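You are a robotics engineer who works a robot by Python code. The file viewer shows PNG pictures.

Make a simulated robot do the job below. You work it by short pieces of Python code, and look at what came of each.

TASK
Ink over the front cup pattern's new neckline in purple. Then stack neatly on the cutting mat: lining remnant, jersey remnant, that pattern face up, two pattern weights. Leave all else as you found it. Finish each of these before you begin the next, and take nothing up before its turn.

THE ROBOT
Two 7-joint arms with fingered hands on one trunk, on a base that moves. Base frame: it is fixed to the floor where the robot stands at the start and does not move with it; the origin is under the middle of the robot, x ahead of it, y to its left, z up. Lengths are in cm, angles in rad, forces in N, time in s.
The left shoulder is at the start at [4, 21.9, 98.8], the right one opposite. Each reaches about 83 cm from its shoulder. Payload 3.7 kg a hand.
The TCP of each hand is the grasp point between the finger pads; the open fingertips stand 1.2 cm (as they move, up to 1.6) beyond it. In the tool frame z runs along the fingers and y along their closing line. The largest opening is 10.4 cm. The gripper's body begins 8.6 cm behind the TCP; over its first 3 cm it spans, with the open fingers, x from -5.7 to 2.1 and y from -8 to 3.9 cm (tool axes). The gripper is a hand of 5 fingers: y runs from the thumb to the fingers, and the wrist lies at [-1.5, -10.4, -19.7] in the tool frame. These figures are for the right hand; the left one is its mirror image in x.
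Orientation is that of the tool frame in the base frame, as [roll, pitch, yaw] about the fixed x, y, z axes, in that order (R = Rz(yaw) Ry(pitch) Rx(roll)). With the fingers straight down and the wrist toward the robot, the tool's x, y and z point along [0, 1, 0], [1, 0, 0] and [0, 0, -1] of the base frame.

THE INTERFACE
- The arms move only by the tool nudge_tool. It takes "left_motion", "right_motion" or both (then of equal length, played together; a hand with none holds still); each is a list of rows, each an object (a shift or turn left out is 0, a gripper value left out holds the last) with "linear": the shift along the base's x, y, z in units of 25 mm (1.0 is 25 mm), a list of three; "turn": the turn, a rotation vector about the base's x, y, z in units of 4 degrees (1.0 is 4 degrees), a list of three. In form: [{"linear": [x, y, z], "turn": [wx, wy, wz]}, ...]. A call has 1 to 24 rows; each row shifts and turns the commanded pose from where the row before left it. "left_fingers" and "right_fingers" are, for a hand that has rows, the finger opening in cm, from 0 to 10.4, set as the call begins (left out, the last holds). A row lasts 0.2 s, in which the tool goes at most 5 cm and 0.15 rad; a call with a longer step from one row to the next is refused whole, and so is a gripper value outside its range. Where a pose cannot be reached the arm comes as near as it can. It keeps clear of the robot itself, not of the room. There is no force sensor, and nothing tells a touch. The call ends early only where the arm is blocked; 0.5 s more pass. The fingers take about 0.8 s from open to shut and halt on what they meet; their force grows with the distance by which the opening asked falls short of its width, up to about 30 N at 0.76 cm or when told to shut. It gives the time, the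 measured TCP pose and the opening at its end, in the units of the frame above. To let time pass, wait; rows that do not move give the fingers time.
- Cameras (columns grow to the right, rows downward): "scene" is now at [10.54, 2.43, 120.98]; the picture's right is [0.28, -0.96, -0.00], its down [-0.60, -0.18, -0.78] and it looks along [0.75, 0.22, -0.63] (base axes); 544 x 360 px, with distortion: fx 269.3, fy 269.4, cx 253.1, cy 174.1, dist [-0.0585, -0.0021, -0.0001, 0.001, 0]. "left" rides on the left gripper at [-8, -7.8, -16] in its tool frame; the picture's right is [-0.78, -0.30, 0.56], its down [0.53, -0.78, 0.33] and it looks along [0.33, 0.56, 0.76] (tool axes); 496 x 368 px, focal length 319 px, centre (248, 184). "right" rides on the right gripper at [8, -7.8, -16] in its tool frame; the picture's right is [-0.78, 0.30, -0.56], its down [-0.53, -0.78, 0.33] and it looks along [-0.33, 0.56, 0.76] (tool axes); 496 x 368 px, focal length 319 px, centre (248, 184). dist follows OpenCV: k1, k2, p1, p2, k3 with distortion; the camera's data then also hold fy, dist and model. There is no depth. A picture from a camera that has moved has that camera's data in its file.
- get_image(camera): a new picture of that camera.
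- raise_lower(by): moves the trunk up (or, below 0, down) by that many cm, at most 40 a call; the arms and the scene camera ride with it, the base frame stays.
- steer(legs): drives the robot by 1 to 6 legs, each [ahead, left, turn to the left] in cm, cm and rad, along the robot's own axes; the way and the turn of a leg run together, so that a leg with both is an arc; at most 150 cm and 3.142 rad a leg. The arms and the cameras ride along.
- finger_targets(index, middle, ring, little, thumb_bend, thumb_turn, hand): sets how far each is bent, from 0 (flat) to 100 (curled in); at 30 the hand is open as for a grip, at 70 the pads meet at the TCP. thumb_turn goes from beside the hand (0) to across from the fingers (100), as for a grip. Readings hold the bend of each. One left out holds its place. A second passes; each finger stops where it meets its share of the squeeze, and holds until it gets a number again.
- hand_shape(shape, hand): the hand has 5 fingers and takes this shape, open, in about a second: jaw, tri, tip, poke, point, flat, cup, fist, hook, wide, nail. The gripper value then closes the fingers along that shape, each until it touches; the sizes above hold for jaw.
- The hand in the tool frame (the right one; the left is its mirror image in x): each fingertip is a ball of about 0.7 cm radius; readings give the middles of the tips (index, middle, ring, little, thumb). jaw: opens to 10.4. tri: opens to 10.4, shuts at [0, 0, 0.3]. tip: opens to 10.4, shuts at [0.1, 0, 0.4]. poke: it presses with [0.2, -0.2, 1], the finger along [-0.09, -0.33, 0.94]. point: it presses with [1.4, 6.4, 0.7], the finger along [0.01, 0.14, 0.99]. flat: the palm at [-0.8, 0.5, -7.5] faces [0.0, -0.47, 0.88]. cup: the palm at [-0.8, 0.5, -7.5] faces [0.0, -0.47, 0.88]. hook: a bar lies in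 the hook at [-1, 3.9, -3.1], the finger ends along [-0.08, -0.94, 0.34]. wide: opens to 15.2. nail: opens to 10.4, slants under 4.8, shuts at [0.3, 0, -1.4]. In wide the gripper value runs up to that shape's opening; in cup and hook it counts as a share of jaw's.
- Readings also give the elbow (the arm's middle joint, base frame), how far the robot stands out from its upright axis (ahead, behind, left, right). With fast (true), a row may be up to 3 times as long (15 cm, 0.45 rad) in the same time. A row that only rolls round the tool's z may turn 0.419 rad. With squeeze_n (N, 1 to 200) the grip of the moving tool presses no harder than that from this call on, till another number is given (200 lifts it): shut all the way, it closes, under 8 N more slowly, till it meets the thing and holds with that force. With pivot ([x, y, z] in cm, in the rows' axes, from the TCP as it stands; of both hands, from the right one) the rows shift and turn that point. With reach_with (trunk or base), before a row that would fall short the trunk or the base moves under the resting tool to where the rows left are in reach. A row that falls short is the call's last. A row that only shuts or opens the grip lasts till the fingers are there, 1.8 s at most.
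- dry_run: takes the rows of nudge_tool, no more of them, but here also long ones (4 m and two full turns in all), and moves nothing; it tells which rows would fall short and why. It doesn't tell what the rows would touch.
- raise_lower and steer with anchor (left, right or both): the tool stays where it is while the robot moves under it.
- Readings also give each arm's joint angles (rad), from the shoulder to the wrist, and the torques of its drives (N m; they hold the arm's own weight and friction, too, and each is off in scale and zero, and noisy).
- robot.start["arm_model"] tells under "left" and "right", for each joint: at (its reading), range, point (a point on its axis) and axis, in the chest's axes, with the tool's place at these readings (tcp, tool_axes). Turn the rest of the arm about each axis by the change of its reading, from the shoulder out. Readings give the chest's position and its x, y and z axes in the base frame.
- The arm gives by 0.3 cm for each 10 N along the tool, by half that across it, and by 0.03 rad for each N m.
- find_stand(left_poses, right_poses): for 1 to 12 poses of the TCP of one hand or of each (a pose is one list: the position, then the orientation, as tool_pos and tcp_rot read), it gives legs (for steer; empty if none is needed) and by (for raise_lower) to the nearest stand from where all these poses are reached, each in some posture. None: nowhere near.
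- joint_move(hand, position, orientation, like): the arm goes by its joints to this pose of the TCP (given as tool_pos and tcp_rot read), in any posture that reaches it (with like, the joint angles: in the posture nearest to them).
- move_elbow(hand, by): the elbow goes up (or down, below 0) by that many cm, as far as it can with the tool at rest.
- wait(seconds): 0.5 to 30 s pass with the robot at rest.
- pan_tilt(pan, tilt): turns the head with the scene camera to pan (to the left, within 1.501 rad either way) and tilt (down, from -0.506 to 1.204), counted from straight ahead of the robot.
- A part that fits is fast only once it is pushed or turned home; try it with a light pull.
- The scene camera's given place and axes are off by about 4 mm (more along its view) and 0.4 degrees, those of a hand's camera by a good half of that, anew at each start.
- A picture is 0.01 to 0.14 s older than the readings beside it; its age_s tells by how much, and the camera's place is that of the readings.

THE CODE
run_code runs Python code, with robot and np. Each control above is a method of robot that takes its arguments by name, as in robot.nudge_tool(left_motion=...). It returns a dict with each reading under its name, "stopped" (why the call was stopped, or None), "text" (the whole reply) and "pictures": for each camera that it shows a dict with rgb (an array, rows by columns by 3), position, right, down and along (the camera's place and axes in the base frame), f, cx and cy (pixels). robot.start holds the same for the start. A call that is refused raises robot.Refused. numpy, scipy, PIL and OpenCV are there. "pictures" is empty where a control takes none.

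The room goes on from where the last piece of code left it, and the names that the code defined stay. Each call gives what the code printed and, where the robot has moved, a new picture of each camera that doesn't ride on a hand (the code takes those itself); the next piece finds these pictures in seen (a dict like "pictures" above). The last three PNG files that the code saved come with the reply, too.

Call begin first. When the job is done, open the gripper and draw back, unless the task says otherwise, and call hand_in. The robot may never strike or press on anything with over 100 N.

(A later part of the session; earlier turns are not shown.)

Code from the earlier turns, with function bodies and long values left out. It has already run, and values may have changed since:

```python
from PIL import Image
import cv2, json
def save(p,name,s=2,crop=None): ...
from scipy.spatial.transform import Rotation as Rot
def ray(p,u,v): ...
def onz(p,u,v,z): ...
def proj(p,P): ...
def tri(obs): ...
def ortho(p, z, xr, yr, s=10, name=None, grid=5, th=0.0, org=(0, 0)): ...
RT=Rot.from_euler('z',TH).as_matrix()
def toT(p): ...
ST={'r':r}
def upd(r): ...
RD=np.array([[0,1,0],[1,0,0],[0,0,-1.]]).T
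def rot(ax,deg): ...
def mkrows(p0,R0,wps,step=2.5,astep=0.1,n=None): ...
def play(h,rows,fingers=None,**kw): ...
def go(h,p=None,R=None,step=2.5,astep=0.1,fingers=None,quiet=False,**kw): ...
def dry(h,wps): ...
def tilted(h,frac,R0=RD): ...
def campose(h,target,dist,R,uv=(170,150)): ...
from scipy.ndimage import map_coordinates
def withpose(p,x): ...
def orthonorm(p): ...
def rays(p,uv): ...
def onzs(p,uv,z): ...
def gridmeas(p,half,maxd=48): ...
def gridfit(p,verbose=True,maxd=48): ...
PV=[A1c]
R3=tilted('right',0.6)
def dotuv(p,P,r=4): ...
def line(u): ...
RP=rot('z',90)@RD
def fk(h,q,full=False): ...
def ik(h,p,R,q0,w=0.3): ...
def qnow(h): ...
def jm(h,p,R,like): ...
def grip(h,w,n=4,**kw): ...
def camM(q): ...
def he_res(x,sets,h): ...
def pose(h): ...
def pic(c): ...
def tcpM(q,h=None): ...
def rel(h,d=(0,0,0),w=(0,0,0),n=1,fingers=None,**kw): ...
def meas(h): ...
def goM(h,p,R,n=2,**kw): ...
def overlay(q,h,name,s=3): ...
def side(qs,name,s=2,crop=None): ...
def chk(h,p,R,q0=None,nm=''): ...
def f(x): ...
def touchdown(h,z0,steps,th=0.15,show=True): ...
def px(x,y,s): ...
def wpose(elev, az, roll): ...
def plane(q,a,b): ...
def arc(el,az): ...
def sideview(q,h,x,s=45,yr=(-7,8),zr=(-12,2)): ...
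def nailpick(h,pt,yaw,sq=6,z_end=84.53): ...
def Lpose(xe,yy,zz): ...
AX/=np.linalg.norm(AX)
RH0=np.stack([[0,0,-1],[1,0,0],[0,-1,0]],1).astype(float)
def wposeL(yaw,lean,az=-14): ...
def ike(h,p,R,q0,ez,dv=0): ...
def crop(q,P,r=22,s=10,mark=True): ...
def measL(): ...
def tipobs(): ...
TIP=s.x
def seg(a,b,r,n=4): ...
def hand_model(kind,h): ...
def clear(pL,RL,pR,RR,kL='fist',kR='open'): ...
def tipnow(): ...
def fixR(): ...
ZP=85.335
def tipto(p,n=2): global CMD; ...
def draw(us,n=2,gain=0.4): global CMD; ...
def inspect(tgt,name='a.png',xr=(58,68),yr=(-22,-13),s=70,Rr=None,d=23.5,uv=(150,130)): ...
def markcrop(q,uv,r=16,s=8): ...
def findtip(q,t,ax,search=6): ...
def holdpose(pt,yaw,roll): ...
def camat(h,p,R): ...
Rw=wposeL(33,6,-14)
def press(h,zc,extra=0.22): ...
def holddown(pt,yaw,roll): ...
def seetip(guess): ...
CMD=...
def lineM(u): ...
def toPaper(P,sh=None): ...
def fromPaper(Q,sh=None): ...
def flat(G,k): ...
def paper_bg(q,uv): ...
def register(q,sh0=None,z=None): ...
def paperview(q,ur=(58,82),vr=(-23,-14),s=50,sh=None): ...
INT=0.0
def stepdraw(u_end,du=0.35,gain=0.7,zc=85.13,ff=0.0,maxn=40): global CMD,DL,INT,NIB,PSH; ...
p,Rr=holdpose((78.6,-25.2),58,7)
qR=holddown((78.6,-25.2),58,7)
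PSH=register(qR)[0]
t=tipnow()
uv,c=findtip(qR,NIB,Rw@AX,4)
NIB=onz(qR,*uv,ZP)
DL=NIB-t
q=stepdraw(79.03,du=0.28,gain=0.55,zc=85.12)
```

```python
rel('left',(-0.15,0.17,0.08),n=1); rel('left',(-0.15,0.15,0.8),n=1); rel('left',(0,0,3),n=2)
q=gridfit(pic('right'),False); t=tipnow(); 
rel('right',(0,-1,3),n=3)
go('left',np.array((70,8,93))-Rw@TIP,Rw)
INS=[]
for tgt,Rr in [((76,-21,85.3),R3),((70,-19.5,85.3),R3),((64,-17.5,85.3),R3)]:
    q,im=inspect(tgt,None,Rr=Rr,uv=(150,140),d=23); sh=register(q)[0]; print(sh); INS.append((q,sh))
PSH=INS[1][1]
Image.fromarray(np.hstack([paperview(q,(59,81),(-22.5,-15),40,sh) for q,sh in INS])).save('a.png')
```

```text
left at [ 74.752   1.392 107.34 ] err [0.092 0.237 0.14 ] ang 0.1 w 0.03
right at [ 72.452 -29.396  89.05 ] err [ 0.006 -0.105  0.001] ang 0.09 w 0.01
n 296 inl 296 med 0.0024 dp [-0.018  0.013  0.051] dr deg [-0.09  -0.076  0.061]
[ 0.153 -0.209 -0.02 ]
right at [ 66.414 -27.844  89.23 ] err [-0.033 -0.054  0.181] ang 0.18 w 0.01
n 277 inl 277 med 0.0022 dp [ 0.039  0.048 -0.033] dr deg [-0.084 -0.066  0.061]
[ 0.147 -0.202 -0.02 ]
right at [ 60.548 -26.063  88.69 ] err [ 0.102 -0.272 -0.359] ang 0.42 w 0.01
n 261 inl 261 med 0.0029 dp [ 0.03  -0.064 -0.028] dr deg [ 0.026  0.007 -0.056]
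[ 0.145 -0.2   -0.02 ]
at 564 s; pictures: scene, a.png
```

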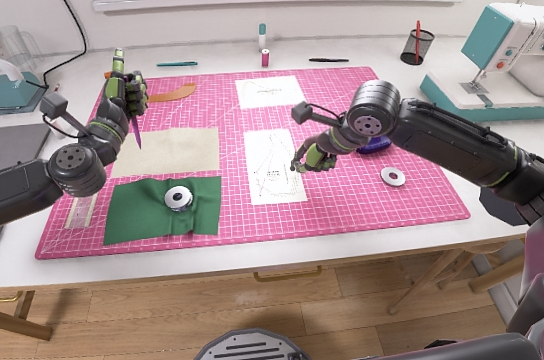

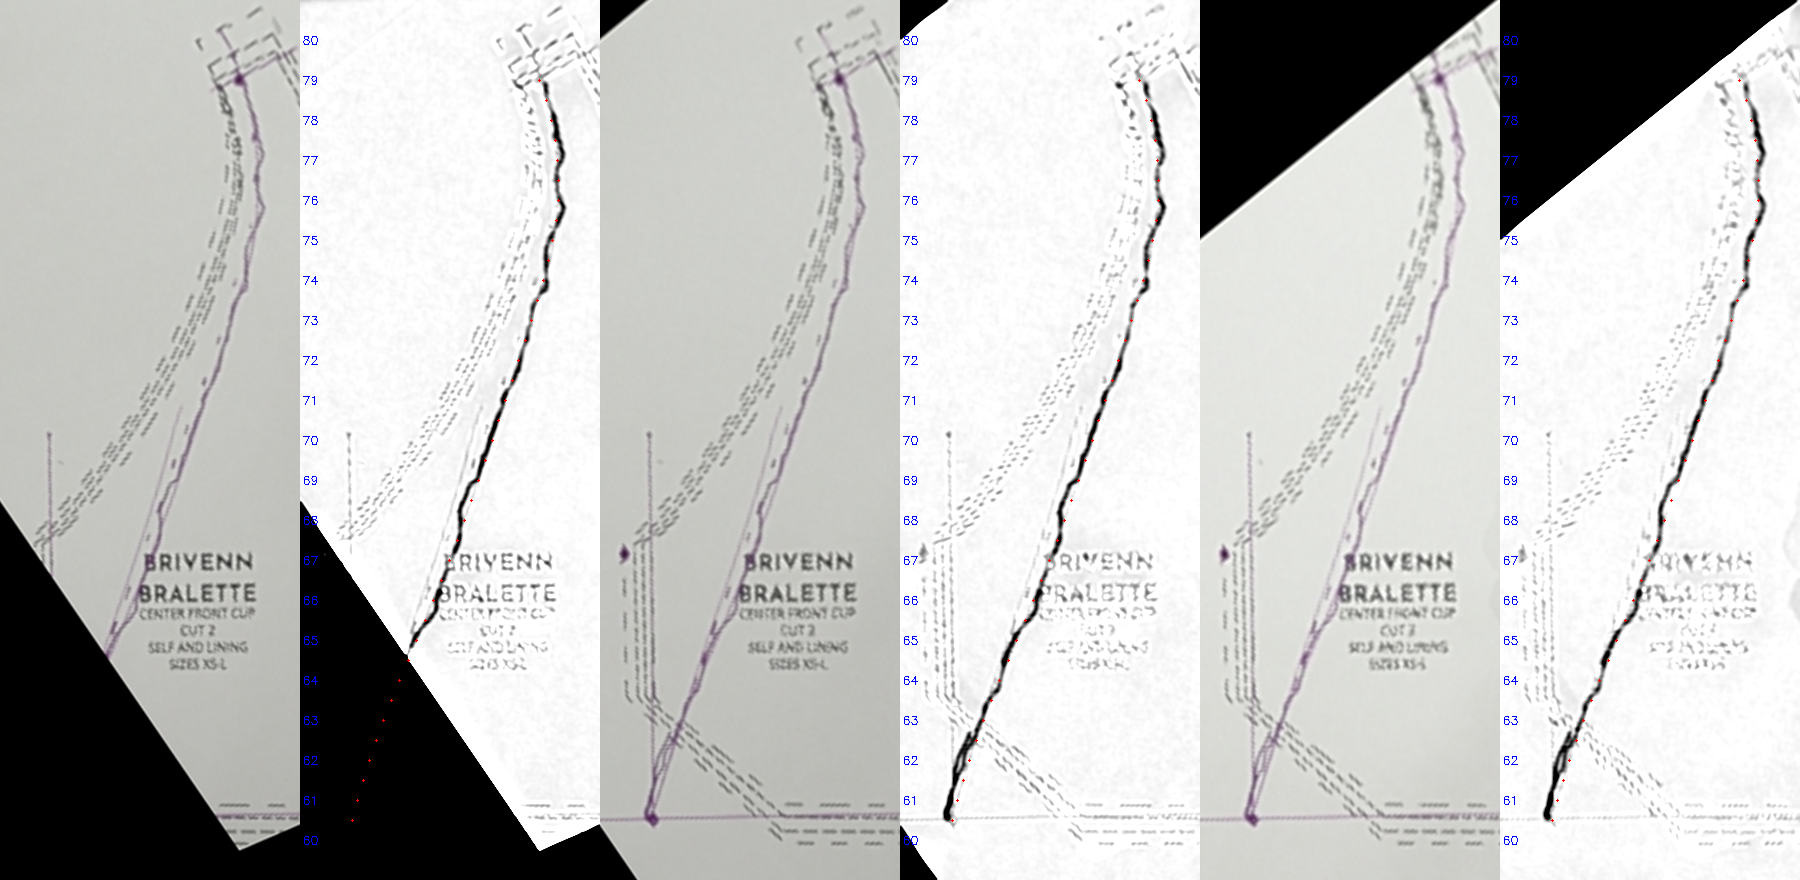

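```python
def strip(q,sh,us,ts):
    Q=np.stack([us[:,None]+0*ts,line(us)[:,None]+ts],-1); P=np.concatenate([fromPaper(Q,sh),np.full(Q.shape[:2]+(1,),ZP)],-1); uv=proj(q,P)
    G=map_coordinates(q['rgb'][...,1].astype(float),[uv[...,1],uv[...,0]],order=3,cval=np.nan); return G/np.percentile(G,85,axis=1,keepdims=True)
us=np.arange(79.4,60.1,-0.025); ts=np.arange(0.8,-0.8,-0.0125)
def nm(L): return np.nanmean(L,0)
old=nm([strip(q,np.zeros(3),us,ts) for q in PV[:3]]); new=nm([strip(q,sh,us,ts) for q,sh in INS])
def showstrips(old,new):
    ims=[]
    for A in (old,new,1+(new-old)):
        im=np.dstack([np.clip((A-0.5)*510,0,255).astype(np.uint8)]*3).copy(); im[::8,64]=(255,0,0); im[::8,[48,80]]=(0,150,255)
        for u in range(61,80): cv2.putText(im,str(u),(0,int((79.4-u)*40)+4),0,0.35,(0,0,255),1)
        ims.append(im)
    Image.fromarray(np.hstack(ims)).resize((128*3*2,int(len(us)*1.5)),Image.LANCZOS).save('a.png')
showstrips(old,new)
D=cv2.GaussianBlur((old-new).astype(np.float32),(0,0),2); print([(round(u,1),round(ts[D[i].argmax()]*10*0.94,1)) for i,u in list(enumerate(us))[16::12]])
```

```text
[(np.float64(79.0), np.float64(-1.1)), (np.float64(78.7), np.float64(-0.7)), (np.float64(78.4), np.float64(-0.7)), (np.float64(78.1), np.float64(-0.9)), (np.float64(77.8), np.float64(-0.8)), (np.float64(77.5), np.float64(-0.9)), (np.float64(77.2), np.float64(-1.3)), (np.float64(76.9), np.float64(-0.4)), (np.float64(76.6), np.float64(0.2)), (np.float64(76.3), np.float64(0.4)), (np.float64(76.0), np.float64(-0.7)), (np.float64(75.7), np.float64(-1.2)), (np.float64(75.4), np.float64(-0.5)), (np.float64(75.1), np.float64(0.6)), (np.float64(74.8), np.float64(1.1)), (np.float64(74.5), np.float64(0.5)), (np.float64(74.2), np.float64(-0.2)), (np.float64(73.9), np.float64(-0.9)), (np.float64(73.6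), np.float64(-0.1)), (np.float64(73.3), np.float64(0.7)), (np.float64(73.0), np.float64(0.1)), (np.float64(72.7), np.float64(-0.1)), (np.float64(72.4), np.float64(-0.2)), (np.float64(72.1), np.float64(-0.2)), (np.float64(71.8), np.float64(-0.6)), (np.float64(71.5), np.float64(-0.4)), (np.float64(71.2), np.float64(0.6)), (np.float64(70.9), np.float64(0.4)), (np.float64(70.6), np.float64(0.6)), (np.float64(70.3), np.float64(0.6)), (np.float64(70.0), np.float64(0.6)), (np.float64(69.7), np.float64(0.6)), (np.float64(69.4), np.float64(0.6)), (np.float64(69.1), np.float64(0.5)), (np.float64(68.8), np.float64(1.8)), (np.float64(68.5), np.float64(1.9)), (np.float64(68.2), np.float64(1.6)), (np.float64(67.9), np.float64(0.6)), (np.float64(67.6), np.float64(-0.2)), (np.float64(67.3), np.float64(-0.5)), (np.float64(67.0), np.float64(-0.1)), (np.float64(66.7), np.float64(-0.4)), (np.float64(66.4), np.float64(-0.4)), (np.float64(66.1), np.float64(-0.6)), (np.float64(65.8), np.float64(-1.4)), (np.float64(65.5), np.float64(-0.7)), (np.float64(65.2), np.float64(0.6)), (np.float64(64.9), np.float64(0.8)), (np.float64(64.6), np.float64(0.8)), (np.float64(64.3), np.float64(0.4)), (np.float64(64.0), np.float64(-0.2)), (np.float64(63.7), np.float64(-0.2)), (np.float64(63.4), np.float64(0.8)), (np.float64(63.1), np.float64(0.5)), (np.float64(62.8), np.float64(0.7)), (np.float64(62.5), np.float64(2.1)), (np.float64(62.2), np.float64(2.6)), (np.float64(61.9), np.float64(2.7)), (np.float64(61.6), np.float64(1.9)), (np.float64(61.3), np.float64(1.8)), (np.float64(61.0), np.float64(1.8)), (np.float64(60.7), np.float64(1.8)), (np.float64(60.4), np.float64(-0.8)), (np.float64(60.1), np.float64(0.7))]
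at 564 s; pictures: a.png
```

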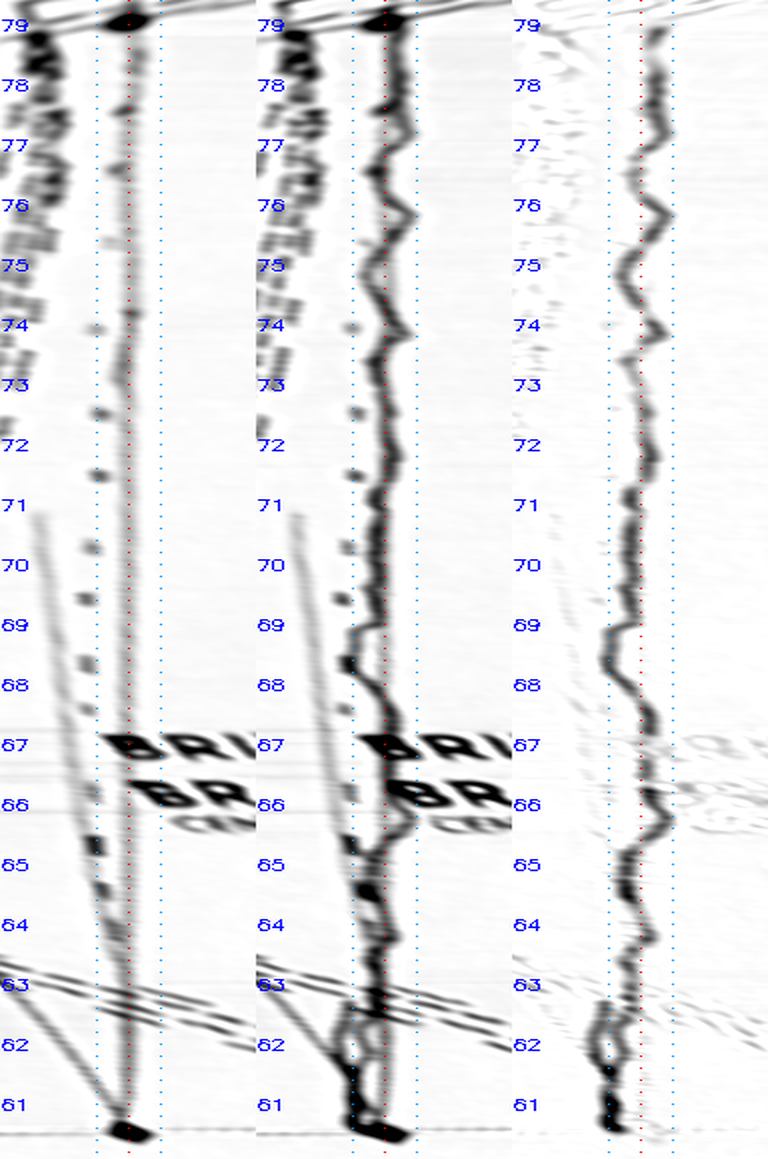

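```python
rel('right',(0,-6,2),n=3)
p,Rr=holdpose((66,-26),55,0); p[2]+=2.5
go('right',p,Rr)
go('left',np.array((61,-14,90))-Rw@TIP,Rw); print(clear(np.array((62,-19,86.5))-Rw@TIP,Rw,p,Rr))
go('left',np.array((62.3,-18.3,86.5))-Rw@TIP,Rw,step=1.0); upd(robot.wait(seconds=0.5))
qL,PL,RL=measL(); t=PL+RL@TIP; g=t+[-0.3,0.3,0.1]
qa=gridfit(pic('right')); uva,c=findtip(qa,g,Rw@AX); print(c)
qR=holddown((65.5,-25.3),72,8); PSH=register(qR)[0]; uvb,c=findtip(qR,g,Rw@AX); print(c)
p2,Rr2=pose('right')
X,e=tri([(qa,*uva),(qR,*uvb)]); print(X,e,X-t, np.degrees(np.arccos(ray(qa,*uva)[1]@ray(qR,*uvb)[1])))
Image.fromarray(np.hstack([markcrop(qa,uva),markcrop(qR,uvb)])).save('a.png')
```

```text
right at [ 63.52 -31.98  88.57] err [ 0.015 -0.011  0.015] ang 0.26 w 0.01
left at [ 65.411 -21.064 104.34 ] err [-0.25 -0.22  0.14] ang 0.13 w 0.03
2.3012225143291776
left at [ 67.019 -25.082 100.61 ] err [ 0.058  0.063 -0.09 ] ang 0.15 w 0.03
n 280 inl 280 med 0.0042 dp [-0.066 -0.003 -0.013] dr deg [ 0.028 -0.022  0.001]
1.554132771766356
M [ 64.951 -31.721  85.769] err [ 0.074 -0.04  -0.006] rot [-0.06  -0.137  0.135]
press: zc 85.18 before 85.23 after 85.01
0.7735954999477237
[ 62.089 -18.007  86.769] [0.011, 0.011] [-0.275  0.294  0.277] 16.00360323632314
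at 578 s; pictures: scene, a.png
```

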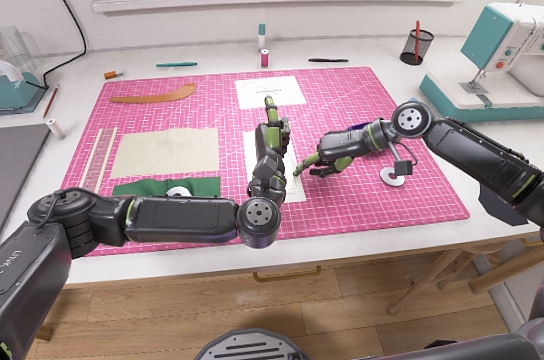

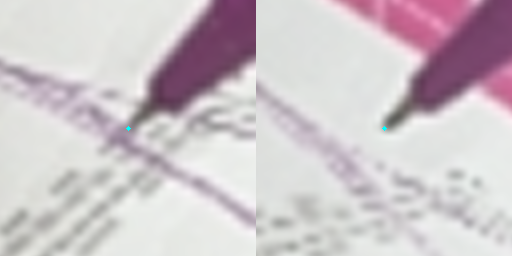

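```python
DF=X-t
def land(u,dv=-0.03):
    global CMD,NIB,DL,PSH,DF,INT
    goal=fromPaper([u,line(u)+dv]); CMD=tipnow(); zc=ZP-DF[2]
    t=tipto((goal[0]-DF[0],goal[1]-DF[1],zc+0.6),n=3); CMD+=0.7*(t-CMD)
    for z in (zc+0.3,zc+0.15):
        t=tipto((goal[0]-DF[0],goal[1]-DF[1],z),n=1); q,uv,c=seetip(t+DF); m=onz(q,*uv,t[2]+DF[2]); print(t,m,goal,round(c,2))
        CMD+=0.4*(t-CMD); DF[:2]=0.6*DF[:2]+0.4*(m-t)[:2]
    t=tipto((goal[0]-DF[0],goal[1]-DF[1],zc-0.06),n=1); q,uv,c=seetip(t+DF); NIB=onz(q,*uv,ZP); DL=NIB-t; PSH=register(q)[0]; INT=0.0
    N=toPaper(NIB); print('landed',N,'e',N[1]-line(N[0]),t); return zc
zc=land(60.55)
```

```text
[ 61.08  -16.65   85.393] [ 60.795 -16.473  85.67 ] [ 60.799 -16.315] 1.12
[ 61.061 -16.635  85.177] [ 60.769 -16.493  85.454] [ 60.799 -16.315] 1.27
landed [ 60.545 -16.339] e -0.02573704211886252 [ 61.007 -16.471  85.067]
at 581 s; pictures: scene
```

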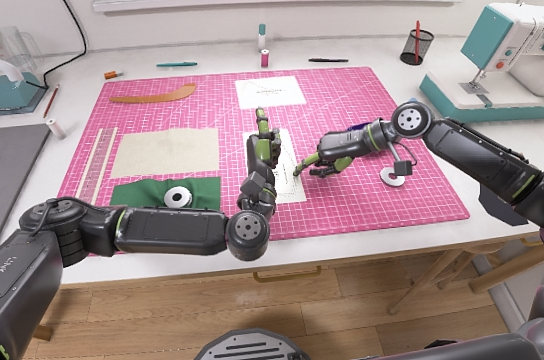

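```python
BV=0.07; ZD=CMD[2]-0.02
def touchup(u_end):
    for ff in (-0.10,-0.09,-0.08,-0.06,-0.04):
        q=stepdraw(u_end,du=0.25,gain=0.55,zc=ZD,ff=ff,maxn=1) if toPaper(NIB)[0]<u_end-0.06 else q
    if toPaper(NIB)[0]<u_end-0.06: q=stepdraw(u_end,du=0.28,gain=0.55,zc=ZD)
    back=np.r_[(DL-DF)[:2]*0.5,0]
    rel('left',back+[0,0,0.08],n=1); rel('left',back+[0,0,0.8],n=1); rel('left',(0,0,1.5),n=1)
    return gridfit(pic('right'),False)
q=touchup(62.7)
Image.fromarray(paperview(q,(59.5,66),(-20,-14.3),100)).save('b.png')
```

```text
u 60.69 e +0.018 | dl -0.36 +0.30 z 85.066 c 1.1 [ 0.118 -0.123 -0.014] 13.28 5.96
u 60.93 e -0.033 | dl -0.36 +0.35 z 85.052 c 1.2 [ 0.12  -0.12  -0.014] 13.97 6.58
u 60.99 e -0.082 | dl -0.58 +0.44 z 84.975 c 1.4 [ 0.12  -0.121 -0.014] 13.27 6.29
u 61.26 e -0.026 | dl -0.50 +0.51 z 84.985 c 1.6 [ 0.121 -0.119 -0.014] 12.92 5.8
u 61.50 e +0.009 | dl -0.54 +0.56 z 84.967 c 1.9 [ 0.121 -0.117 -0.014] 13.27 6.47
u 61.80 e +0.007 | dl -0.51 +0.52 z 84.977 c 2.0 [ 0.121 -0.116 -0.014] 12.61 5.98
u 62.28 e +0.021 | dl -0.33 +0.47 z 85.013 c 2.0 [ 0.118 -0.121 -0.013] 13.57 5.56
u 62.46 e -0.060 | dl -0.42 +0.48 z 85.007 c 1.6 [ 0.124 -0.116 -0.014] 12.57 6.21
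u 62.49 e -0.005 | dl -0.58 +0.54 z 84.939 c 1.5 [ 0.121 -0.12  -0.014] 12.21 5.98
u 62.67 e +0.036 | dl -0.61 +0.62 z 84.923 c 1.8 [ 0.118 -0.127 -0.014] 13.38 6.51
at 590 s; pictures: scene, a.png, b.png
```

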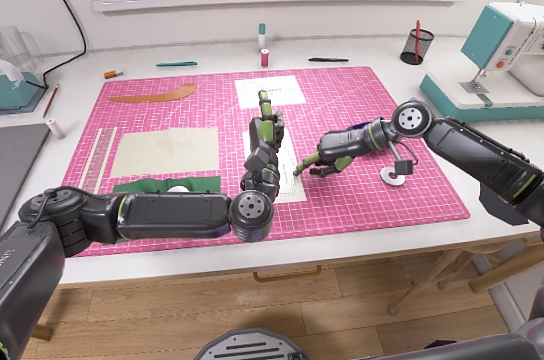

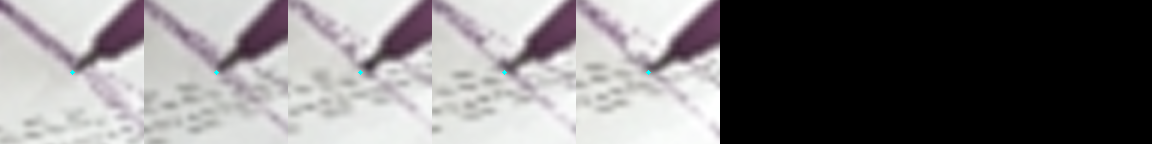

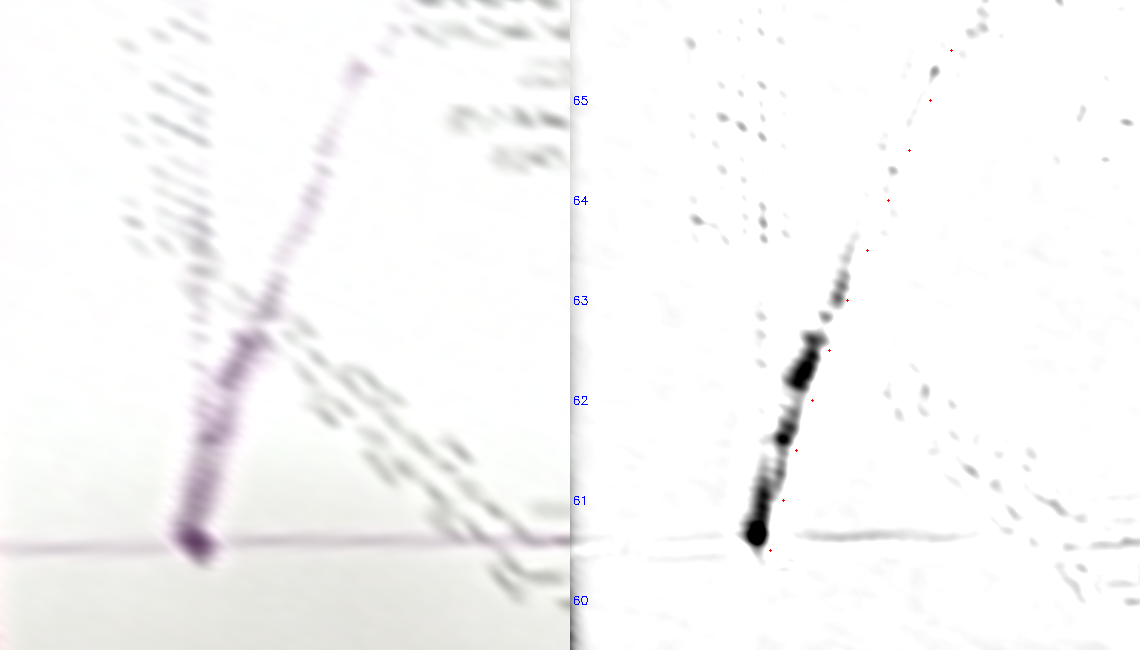

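```python
rel('right',(0,-0.3,1.5),n=2)
qR=holddown((71,-25.4),65,6); PSH=register(qR)[0]
go('left',np.array((67.8,-19.2,86.5))-Rw@TIP,Rw,step=1.0)
DF=np.array([-0.29,0.22,0.29]); zc=land(67.7,dv=-0.06)
BV=0.10; ZD=CMD[2]-0.02
q=touchup(69.3)
rel('right',(0,-1,3),n=3); rel('left',(0,0,3),n=2)
go('left',np.array((70,8,93))-Rw@TIP,Rw)
INS=[]
for tgt,Rr in [((72,-20,85.3),R3),((66,-18.5,85.3),R3),((63,-17.5,85.3),rot('z',25)@R3)]:
    q,im=inspect(tgt,None,Rr=Rr,uv=(150,140),d=23); sh=register(q)[0]; print(sh); INS.append((q,sh))
PSH=INS[1][1]
new=nm([strip(q,sh,us,ts) for q,sh in INS]); showstrips(old,new)
Image.fromarray(paperview(INS[1][0],(59,81),(-22.5,-15),45,INS[1][1])).save('b.png')
```

```text
M [ 69.627 -31.692  86.064] err [ 0.033 -0.01   0.07 ] rot [ 0.233  0.046 -0.115]
press: zc 85.39 before 85.38 after 85.28
left at [ 72.514 -26.075 100.69 ] err [ 0.054 -0.03  -0.01 ] ang 0.27 w 0.03
[ 68.074 -19.497  85.379] [ 67.784 -19.103  85.669] [ 67.807 -19.272] 2.06
[ 68.091 -19.471  85.232] [ 67.801 -19.082  85.522] [ 67.807 -19.272] 2.46
landed [ 67.668 -18.891] e 0.08663043624887834 [ 68.09  -19.577  85.053]
u 67.61 e +0.134 | dl -0.50 +0.62 z 84.947 c 1.4 [ 0.109 -0.329 -0.01 ] 15.1 6.33
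u 68.07 e -0.133 | dl -0.34 +0.52 z 85.028 c 1.5 [ 0.113 -0.331 -0.01 ] 14.72 6.46
u 68.17 e -0.163 | dl -0.45 +0.58 z 84.976 c 1.3 [ 0.116 -0.336 -0.011] 15.1 6.78
u 68.33 e -0.098 | dl -0.54 +0.59 z 84.956 c 1.5 [ 0.117 -0.338 -0.012] 15.19 6.52
u 68.59 e +0.017 | dl -0.54 +0.62 z 84.948 c 1.8 [ 0.118 -0.339 -0.011] 15.11 6.46
u 68.84 e +0.041 | dl -0.59 +0.66 z 84.918 c 1.7 [ 0.12  -0.34  -0.012] 15.5 6.19
u 69.08 e +0.058 | dl -0.55 +0.69 z 84.918 c 1.7 [ 0.12  -0.34  -0.012] 15.79 6.23
u 69.36 e -0.067 | dl -0.47 +0.59 z 84.949 c 1.7 [ 0.118 -0.341 -0.013] 14.7 6.14
left at [ 74.541   1.173 107.31 ] err [-0.12   0.018  0.11 ] ang 0.2 w 0.03
right at [ 68.662 -28.599  89.08 ] err [ 0.215 -0.308 -0.036] ang 0.55 w 9.6
n 261 inl 261 med 0.0022 dp [-0.146  0.137  0.016] dr deg [-0.06  -0.114  0.044]
[ 0.117 -0.338 -0.013]
right at [ 62.284 -26.716  89.17 ] err [-0.163  0.075  0.054] ang 0.49 w 9.6
n 270 inl 270 med 0.0029 dp [ 0.048  0.091 -0.019] dr deg [-0.032 -0.107  0.01 ]
[ 0.115 -0.335 -0.013]
right at [ 63.463 -26.473  89.03 ] err [ 0.179  0.043 -0.086] ang 0.15 w 9.6
n 252 inl 252 med 0.0032 dp [-0.141 -0.035  0.032] dr deg [-0.045 -0.123  0.051]
[ 0.112 -0.333 -0.013]
at 618 s; pictures: scene, a.png, b.png
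```

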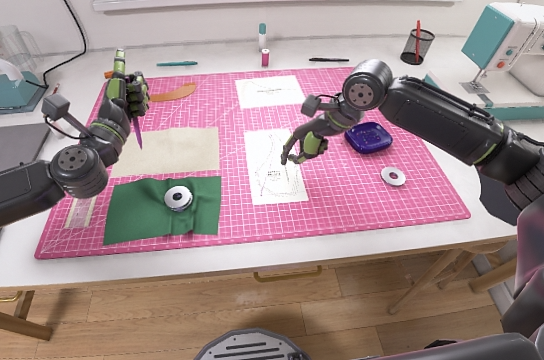

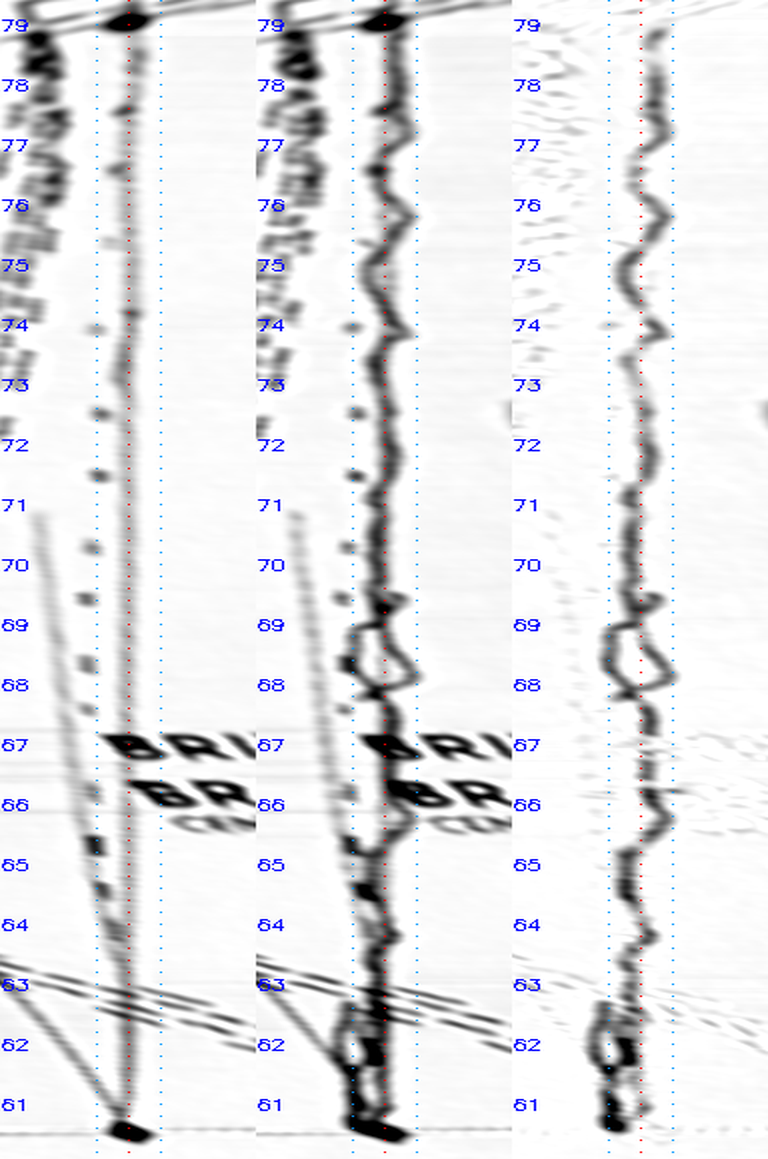

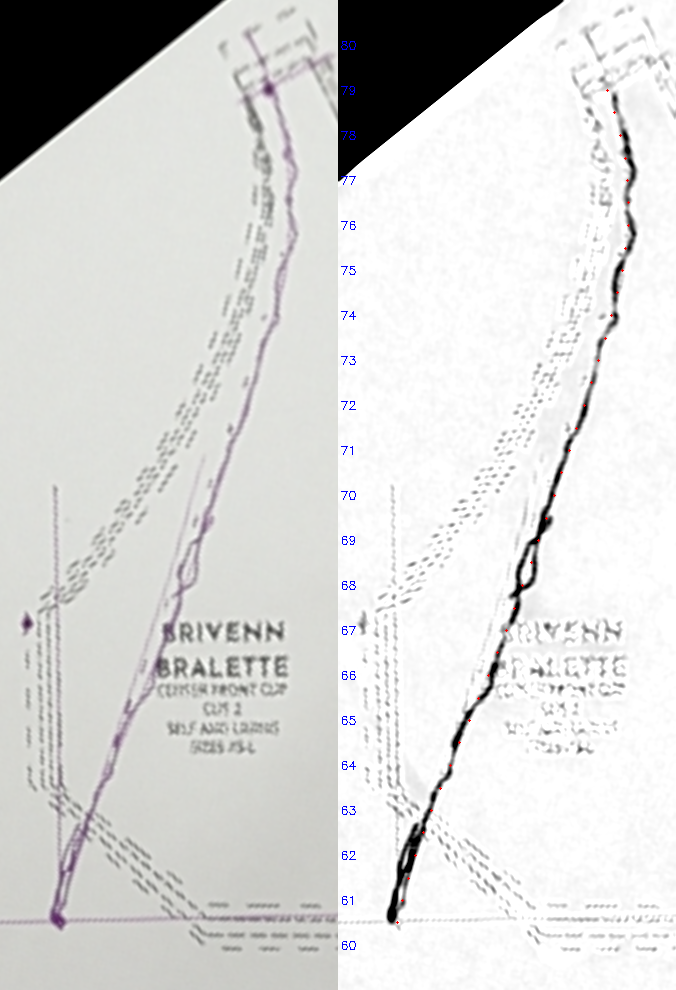

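```python
go('right',(62,-45,96),rot('z',30)@RD); go('right',(60,-60,100),rot('z',45)@RD)
upd(robot.hand_shape(shape='nail',hand='right')); grip('right',2.4,n=5,squeeze_n=200)
Rold=rot('y',15)@rot('z',-5)@rot('x',2)@RH0
Rback=rot('x',-15)@rot('z',-90)@RD
wp=[(np.array([67.4,-28,106.]),Rold),(np.array([63.5,-34,99.]),Rback)]
dry('left',wp)
```

```text
right at [ 61.864 -45.083  96.23 ] err [-0.136 -0.083  0.23 ] ang 0.37 w 9.6
right at [ 59.965 -59.909  99.81 ] err [-0.035  0.091 -0.19 ] ang 0.42 w 9.6
every row is in reach
left fingertips at the last pose, as now bent (base frame): [[69.2, -13.2, 105.4], [70.8, -12.4, 105.6], [72.4, -11.5, 106.2], [73.9, -11.0, 106.4], [67.9, -19.6, 104.6]]
at 626 s; pictures: scene
```

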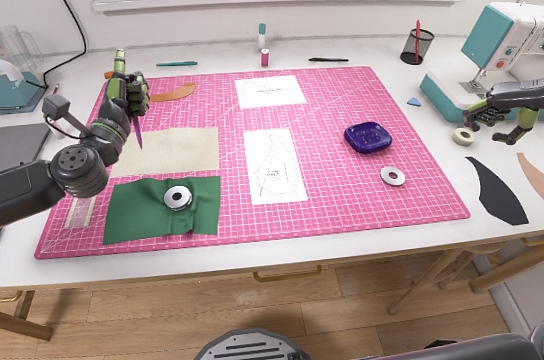

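```python
for p,Rr in wp:
    r=go('left',p,Rr,step=1.2,astep=0.08); print(r['left_joint angles'],RT.T@np.array(r['left_elbow']))
TIP2=TIP+Rw.T@DF; AX2=TIP2-np.array([-1,1.1,-6.6]); AX2/=np.linalg.norm(AX2); print(TIP2,AX2)
a=Rback@AX2; c=np.cross(a,[1,0,0]); Rb2=Rot.from_rotvec(c/np.linalg.norm(c)*np.arccos(a[0])).as_matrix()@Rback
pb=np.array([75,-33,94.5])-Rb2@TIP2; print(pb); chk('left',pb,Rb2)
r=go('left',pb,Rb2,step=1.0); print(r['left_joint angles'],r['left_fingertips'])
RRh=rot('x',25)@RP
go('right',(70,-42,98),RRh)
print(ST['r']['right_joint angles'])
qL,PL,RL=meas('left'); qa,PR,RR=meas('right')
go('right',(72,-40,92),rot('x',35)@RP); qb,PR,RR=meas('right'); print(ST['r']['right_joint angles']); side([qa,qb],'a.png')
```

```text
left at [ 67.242 -27.935 106.08 ] err [-0.158  0.065  0.08 ] ang 0.1 w 0.03
[1.669, 0.314, -1.918, 1.768, 2.824, 0.424, 0.649] [ 52.387  19.723 117.03 ]
left at [ 63.579 -33.813  99.04 ] err [0.079 0.187 0.04 ] ang 0.26 w 0.03
[1.548, -0.044, -1.511, 1.204, 1.895, -0.77, -0.482] [ 53.141   8.364 114.22 ]
[13.391 -0.915 -9.45 ] [ 0.972 -0.136 -0.192]
[ 60.043 -33.724  87.775]
 left [ 1.27 -0.12 -1.47  1.    2.02 -0.91 -0.86] 0.01 elbow [ 51.8   5.8 105.6]
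left at [ 60.14  -33.935  87.59 ] err [ 0.097 -0.211 -0.185] ang 0.25 w 0.03
[1.264, -0.126, -1.461, 0.99, 2.007, -0.918, -0.864] [[-0.76, -0.13, -6.47], [1.06, -0.3, -6.74], [2.84, -0.56, -7.49], [4.42, -0.47, -7.69], [-3.85, 5.31, -4.32]]
right at [ 69.916 -42.195  98.   ] err [-0.084 -0.195 -0.   ] ang 0.38 w 2.41
[1.243, 0.904, -0.988, 0.908, 2.307, -1.695, -1.499]
right at [ 72.245 -40.02   91.82 ] err [ 0.245 -0.02  -0.18 ] ang 0.23 w 2.42
[1.155, 0.717, -0.939, 0.574, 2.344, -1.756, -1.723]
at 646 s; pictures: scene, a.png
```

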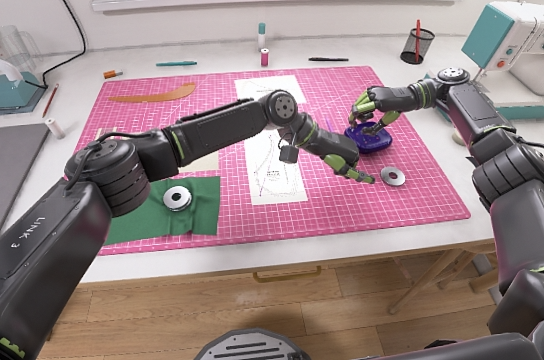

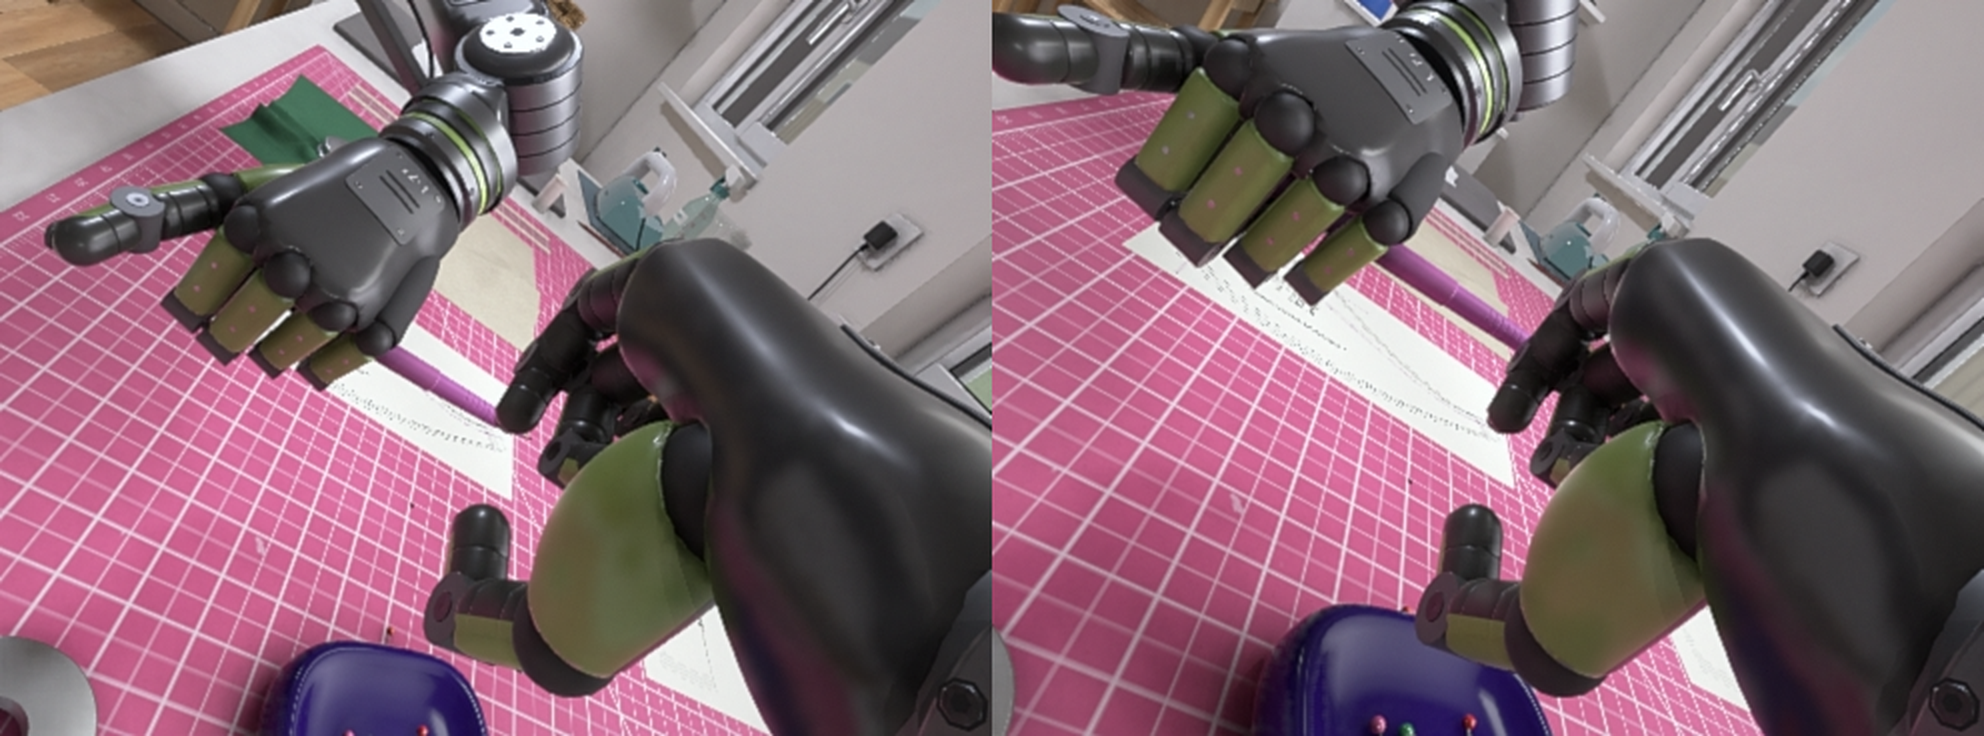

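```python
ring,e=tri([(qa,*px(435,383,2)),(qb,*px(460,292,2))]); print(ring,e,PL+RL@(TIP2-5.45*AX2))
d=np.cross(plane(qa,px(390,356,2),px(490,415,2)),plane(qb,px(398,258,2),px(520,332,2))); d/=np.linalg.norm(d); d*=np.sign(d[0]); print(d,RL@AX2)
ax=RL@AX2
y=RRh[:,1]-ax*(ax@RRh[:,1]); y/=np.linalg.norm(y); Rg=np.stack([-ax,y,np.cross(-ax,y)],1)
G=ring-0.25*ax-Rg@np.array([0.3,-0.05,-1.2])
go('right',G-4.5*Rg[:,2]+0.8*ax,Rg,step=1.0)
qR=goM('right',G-2.5*Rg[:,2]+0.3*ax,Rg,step=0.8)
qR=goM('right',G,Rg,step=0.6); overlay(qR,'right','a.png',2); save(pic('scene'),'b.png',5,(250,60,450,220))
```

```text
[ 69.698 -33.741  94.462] [0.0, 0.0] [ 69.818 -33.187  94.359]
[ 0.989 -0.093  0.114] [ 1.     0.002 -0.001]
right at [ 70.489 -34.925  97.44 ] err [-0.065  0.164 -0.033] ang 0.22 w 2.42
M [ 69.978 -34.303  95.67 ] err [-0.073 -0.058  0.009] rot [0.136 0.143 0.037]
M [ 69.769 -33.24   93.377] err [ 0.023 -0.051 -0.019] rot [-0.348 -0.228  0.059]
at 651 s; pictures: scene, a.png, b.png
```

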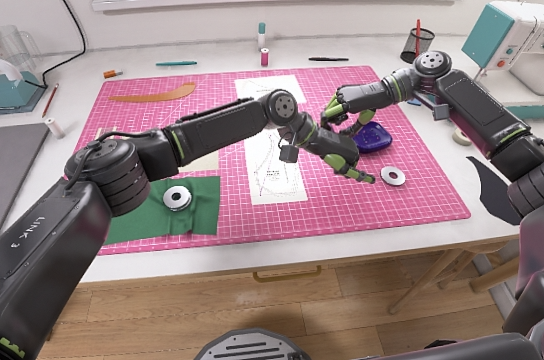

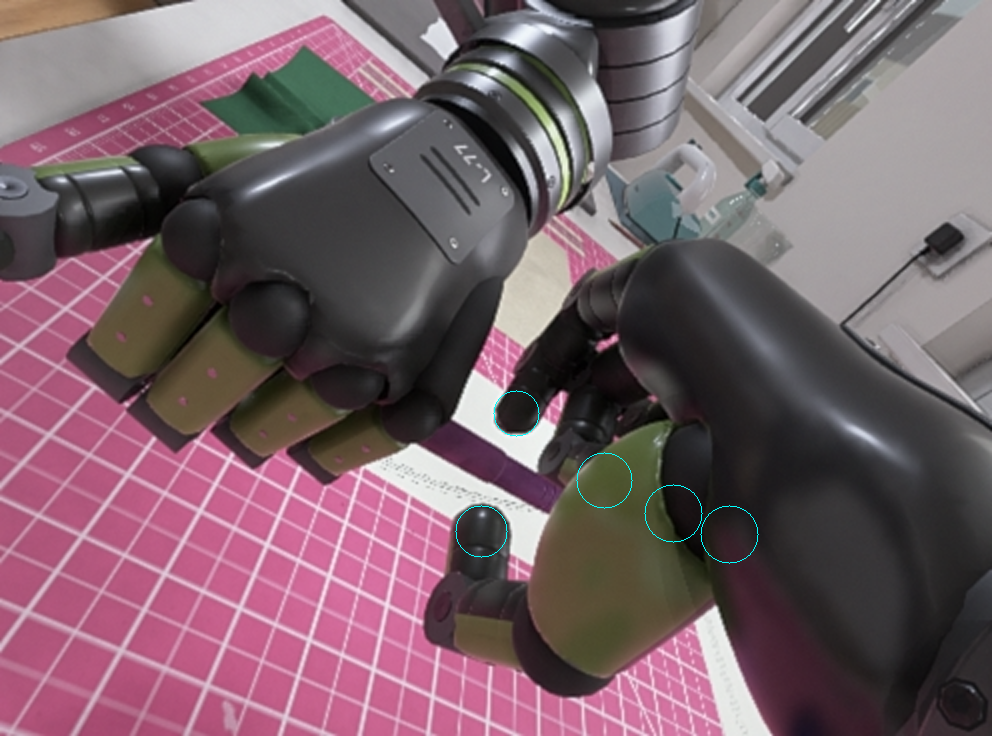

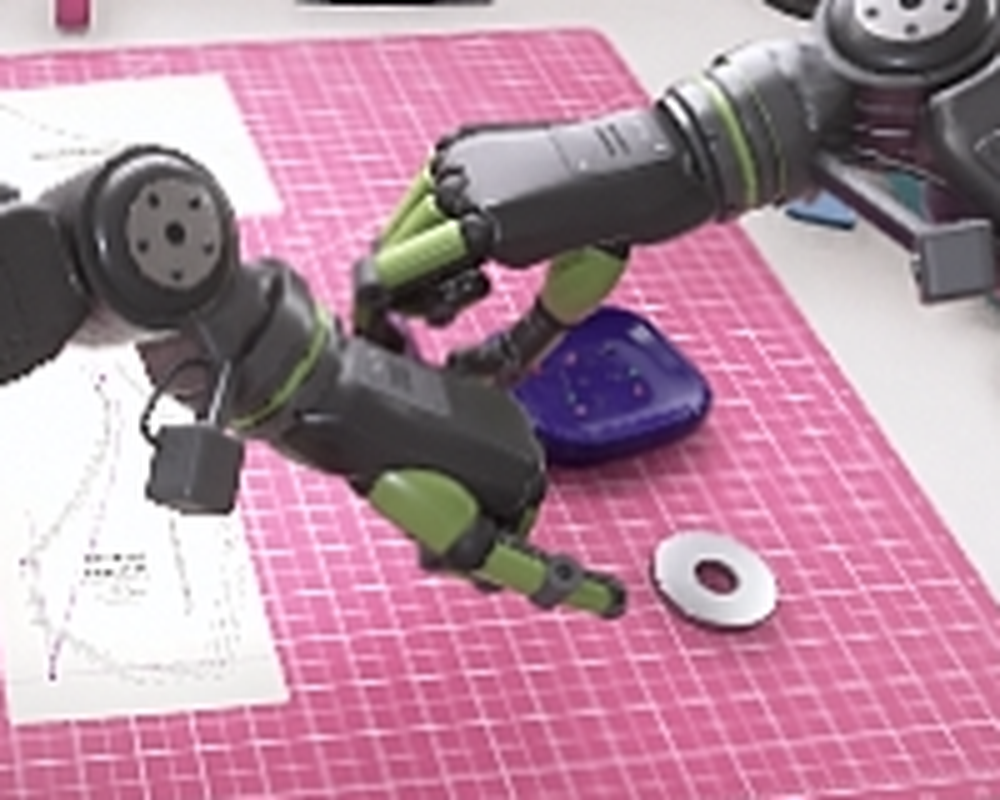

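```python
ring2,e=tri([(qa,*px(435,383,2)),(qb,*px(460,292,2)),(qR,*px(501,469,2))]); PR,RR=tcpM(qR); print(RR.T@(ring2-PR),e)
r=grip('right',0,n=7,squeeze_n=10); print(r['right_grip_width'],r['right_fingertips'])
q1=pic('right')
if 0.3<r['right_grip_width']<1.1:
    r=grip('left',3,n=6); q2=pic('right'); print(r['left_fingertips'],r['right_grip_width'])
    r=grip('left',10.4,n=6); q2=pic('right'); print(r['left_fingertips'],r['right_grip_width']); side([q1,q2],'a.png')
else: save(q1,'a.png',2)
```

```text
[ 0.022  0.094 -1.13 ] [0.05, 0.023, 0.068]
0.0 [[0.52, 0.46, -1.43], [-0.81, -0.37, -4.96], [-2.46, -0.72, -5.8], [-3.56, -0.84, -6.42], [0.16, -0.52, -1.58]]
at 654 s; pictures: scene, a.png
```

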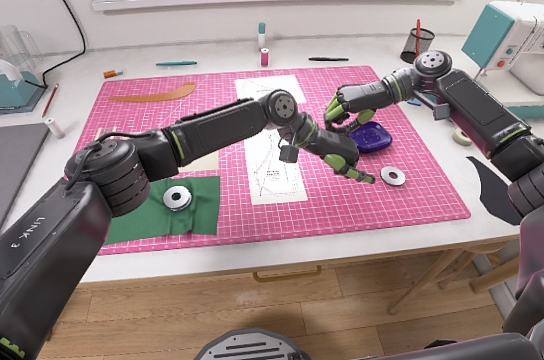

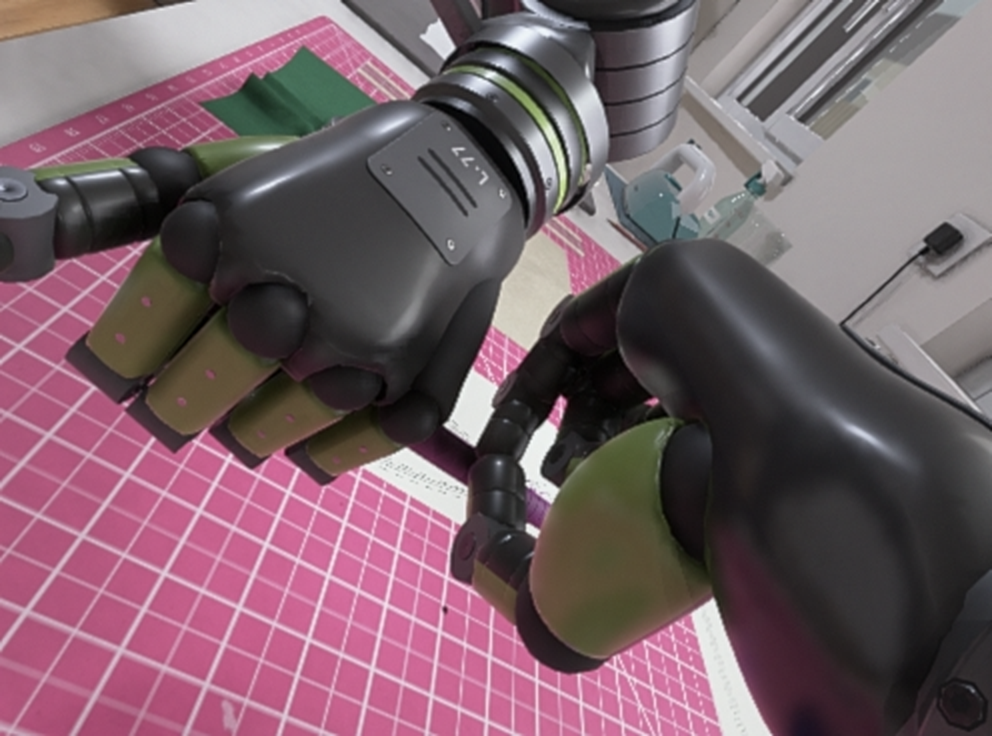

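```python
grip('right',2.4,n=5); qR,PR,RR=meas('right')
rel('right',-2.5*RR[:,2]+[2.5,0,0]-1.0*RR[:,1]*0,n=4); rel('right',(1,-4,-3),n=4); qb,_,_=meas('right'); side([qR,qb],'a.png')
```

```text
at 659 s; pictures: scene, a.png
```

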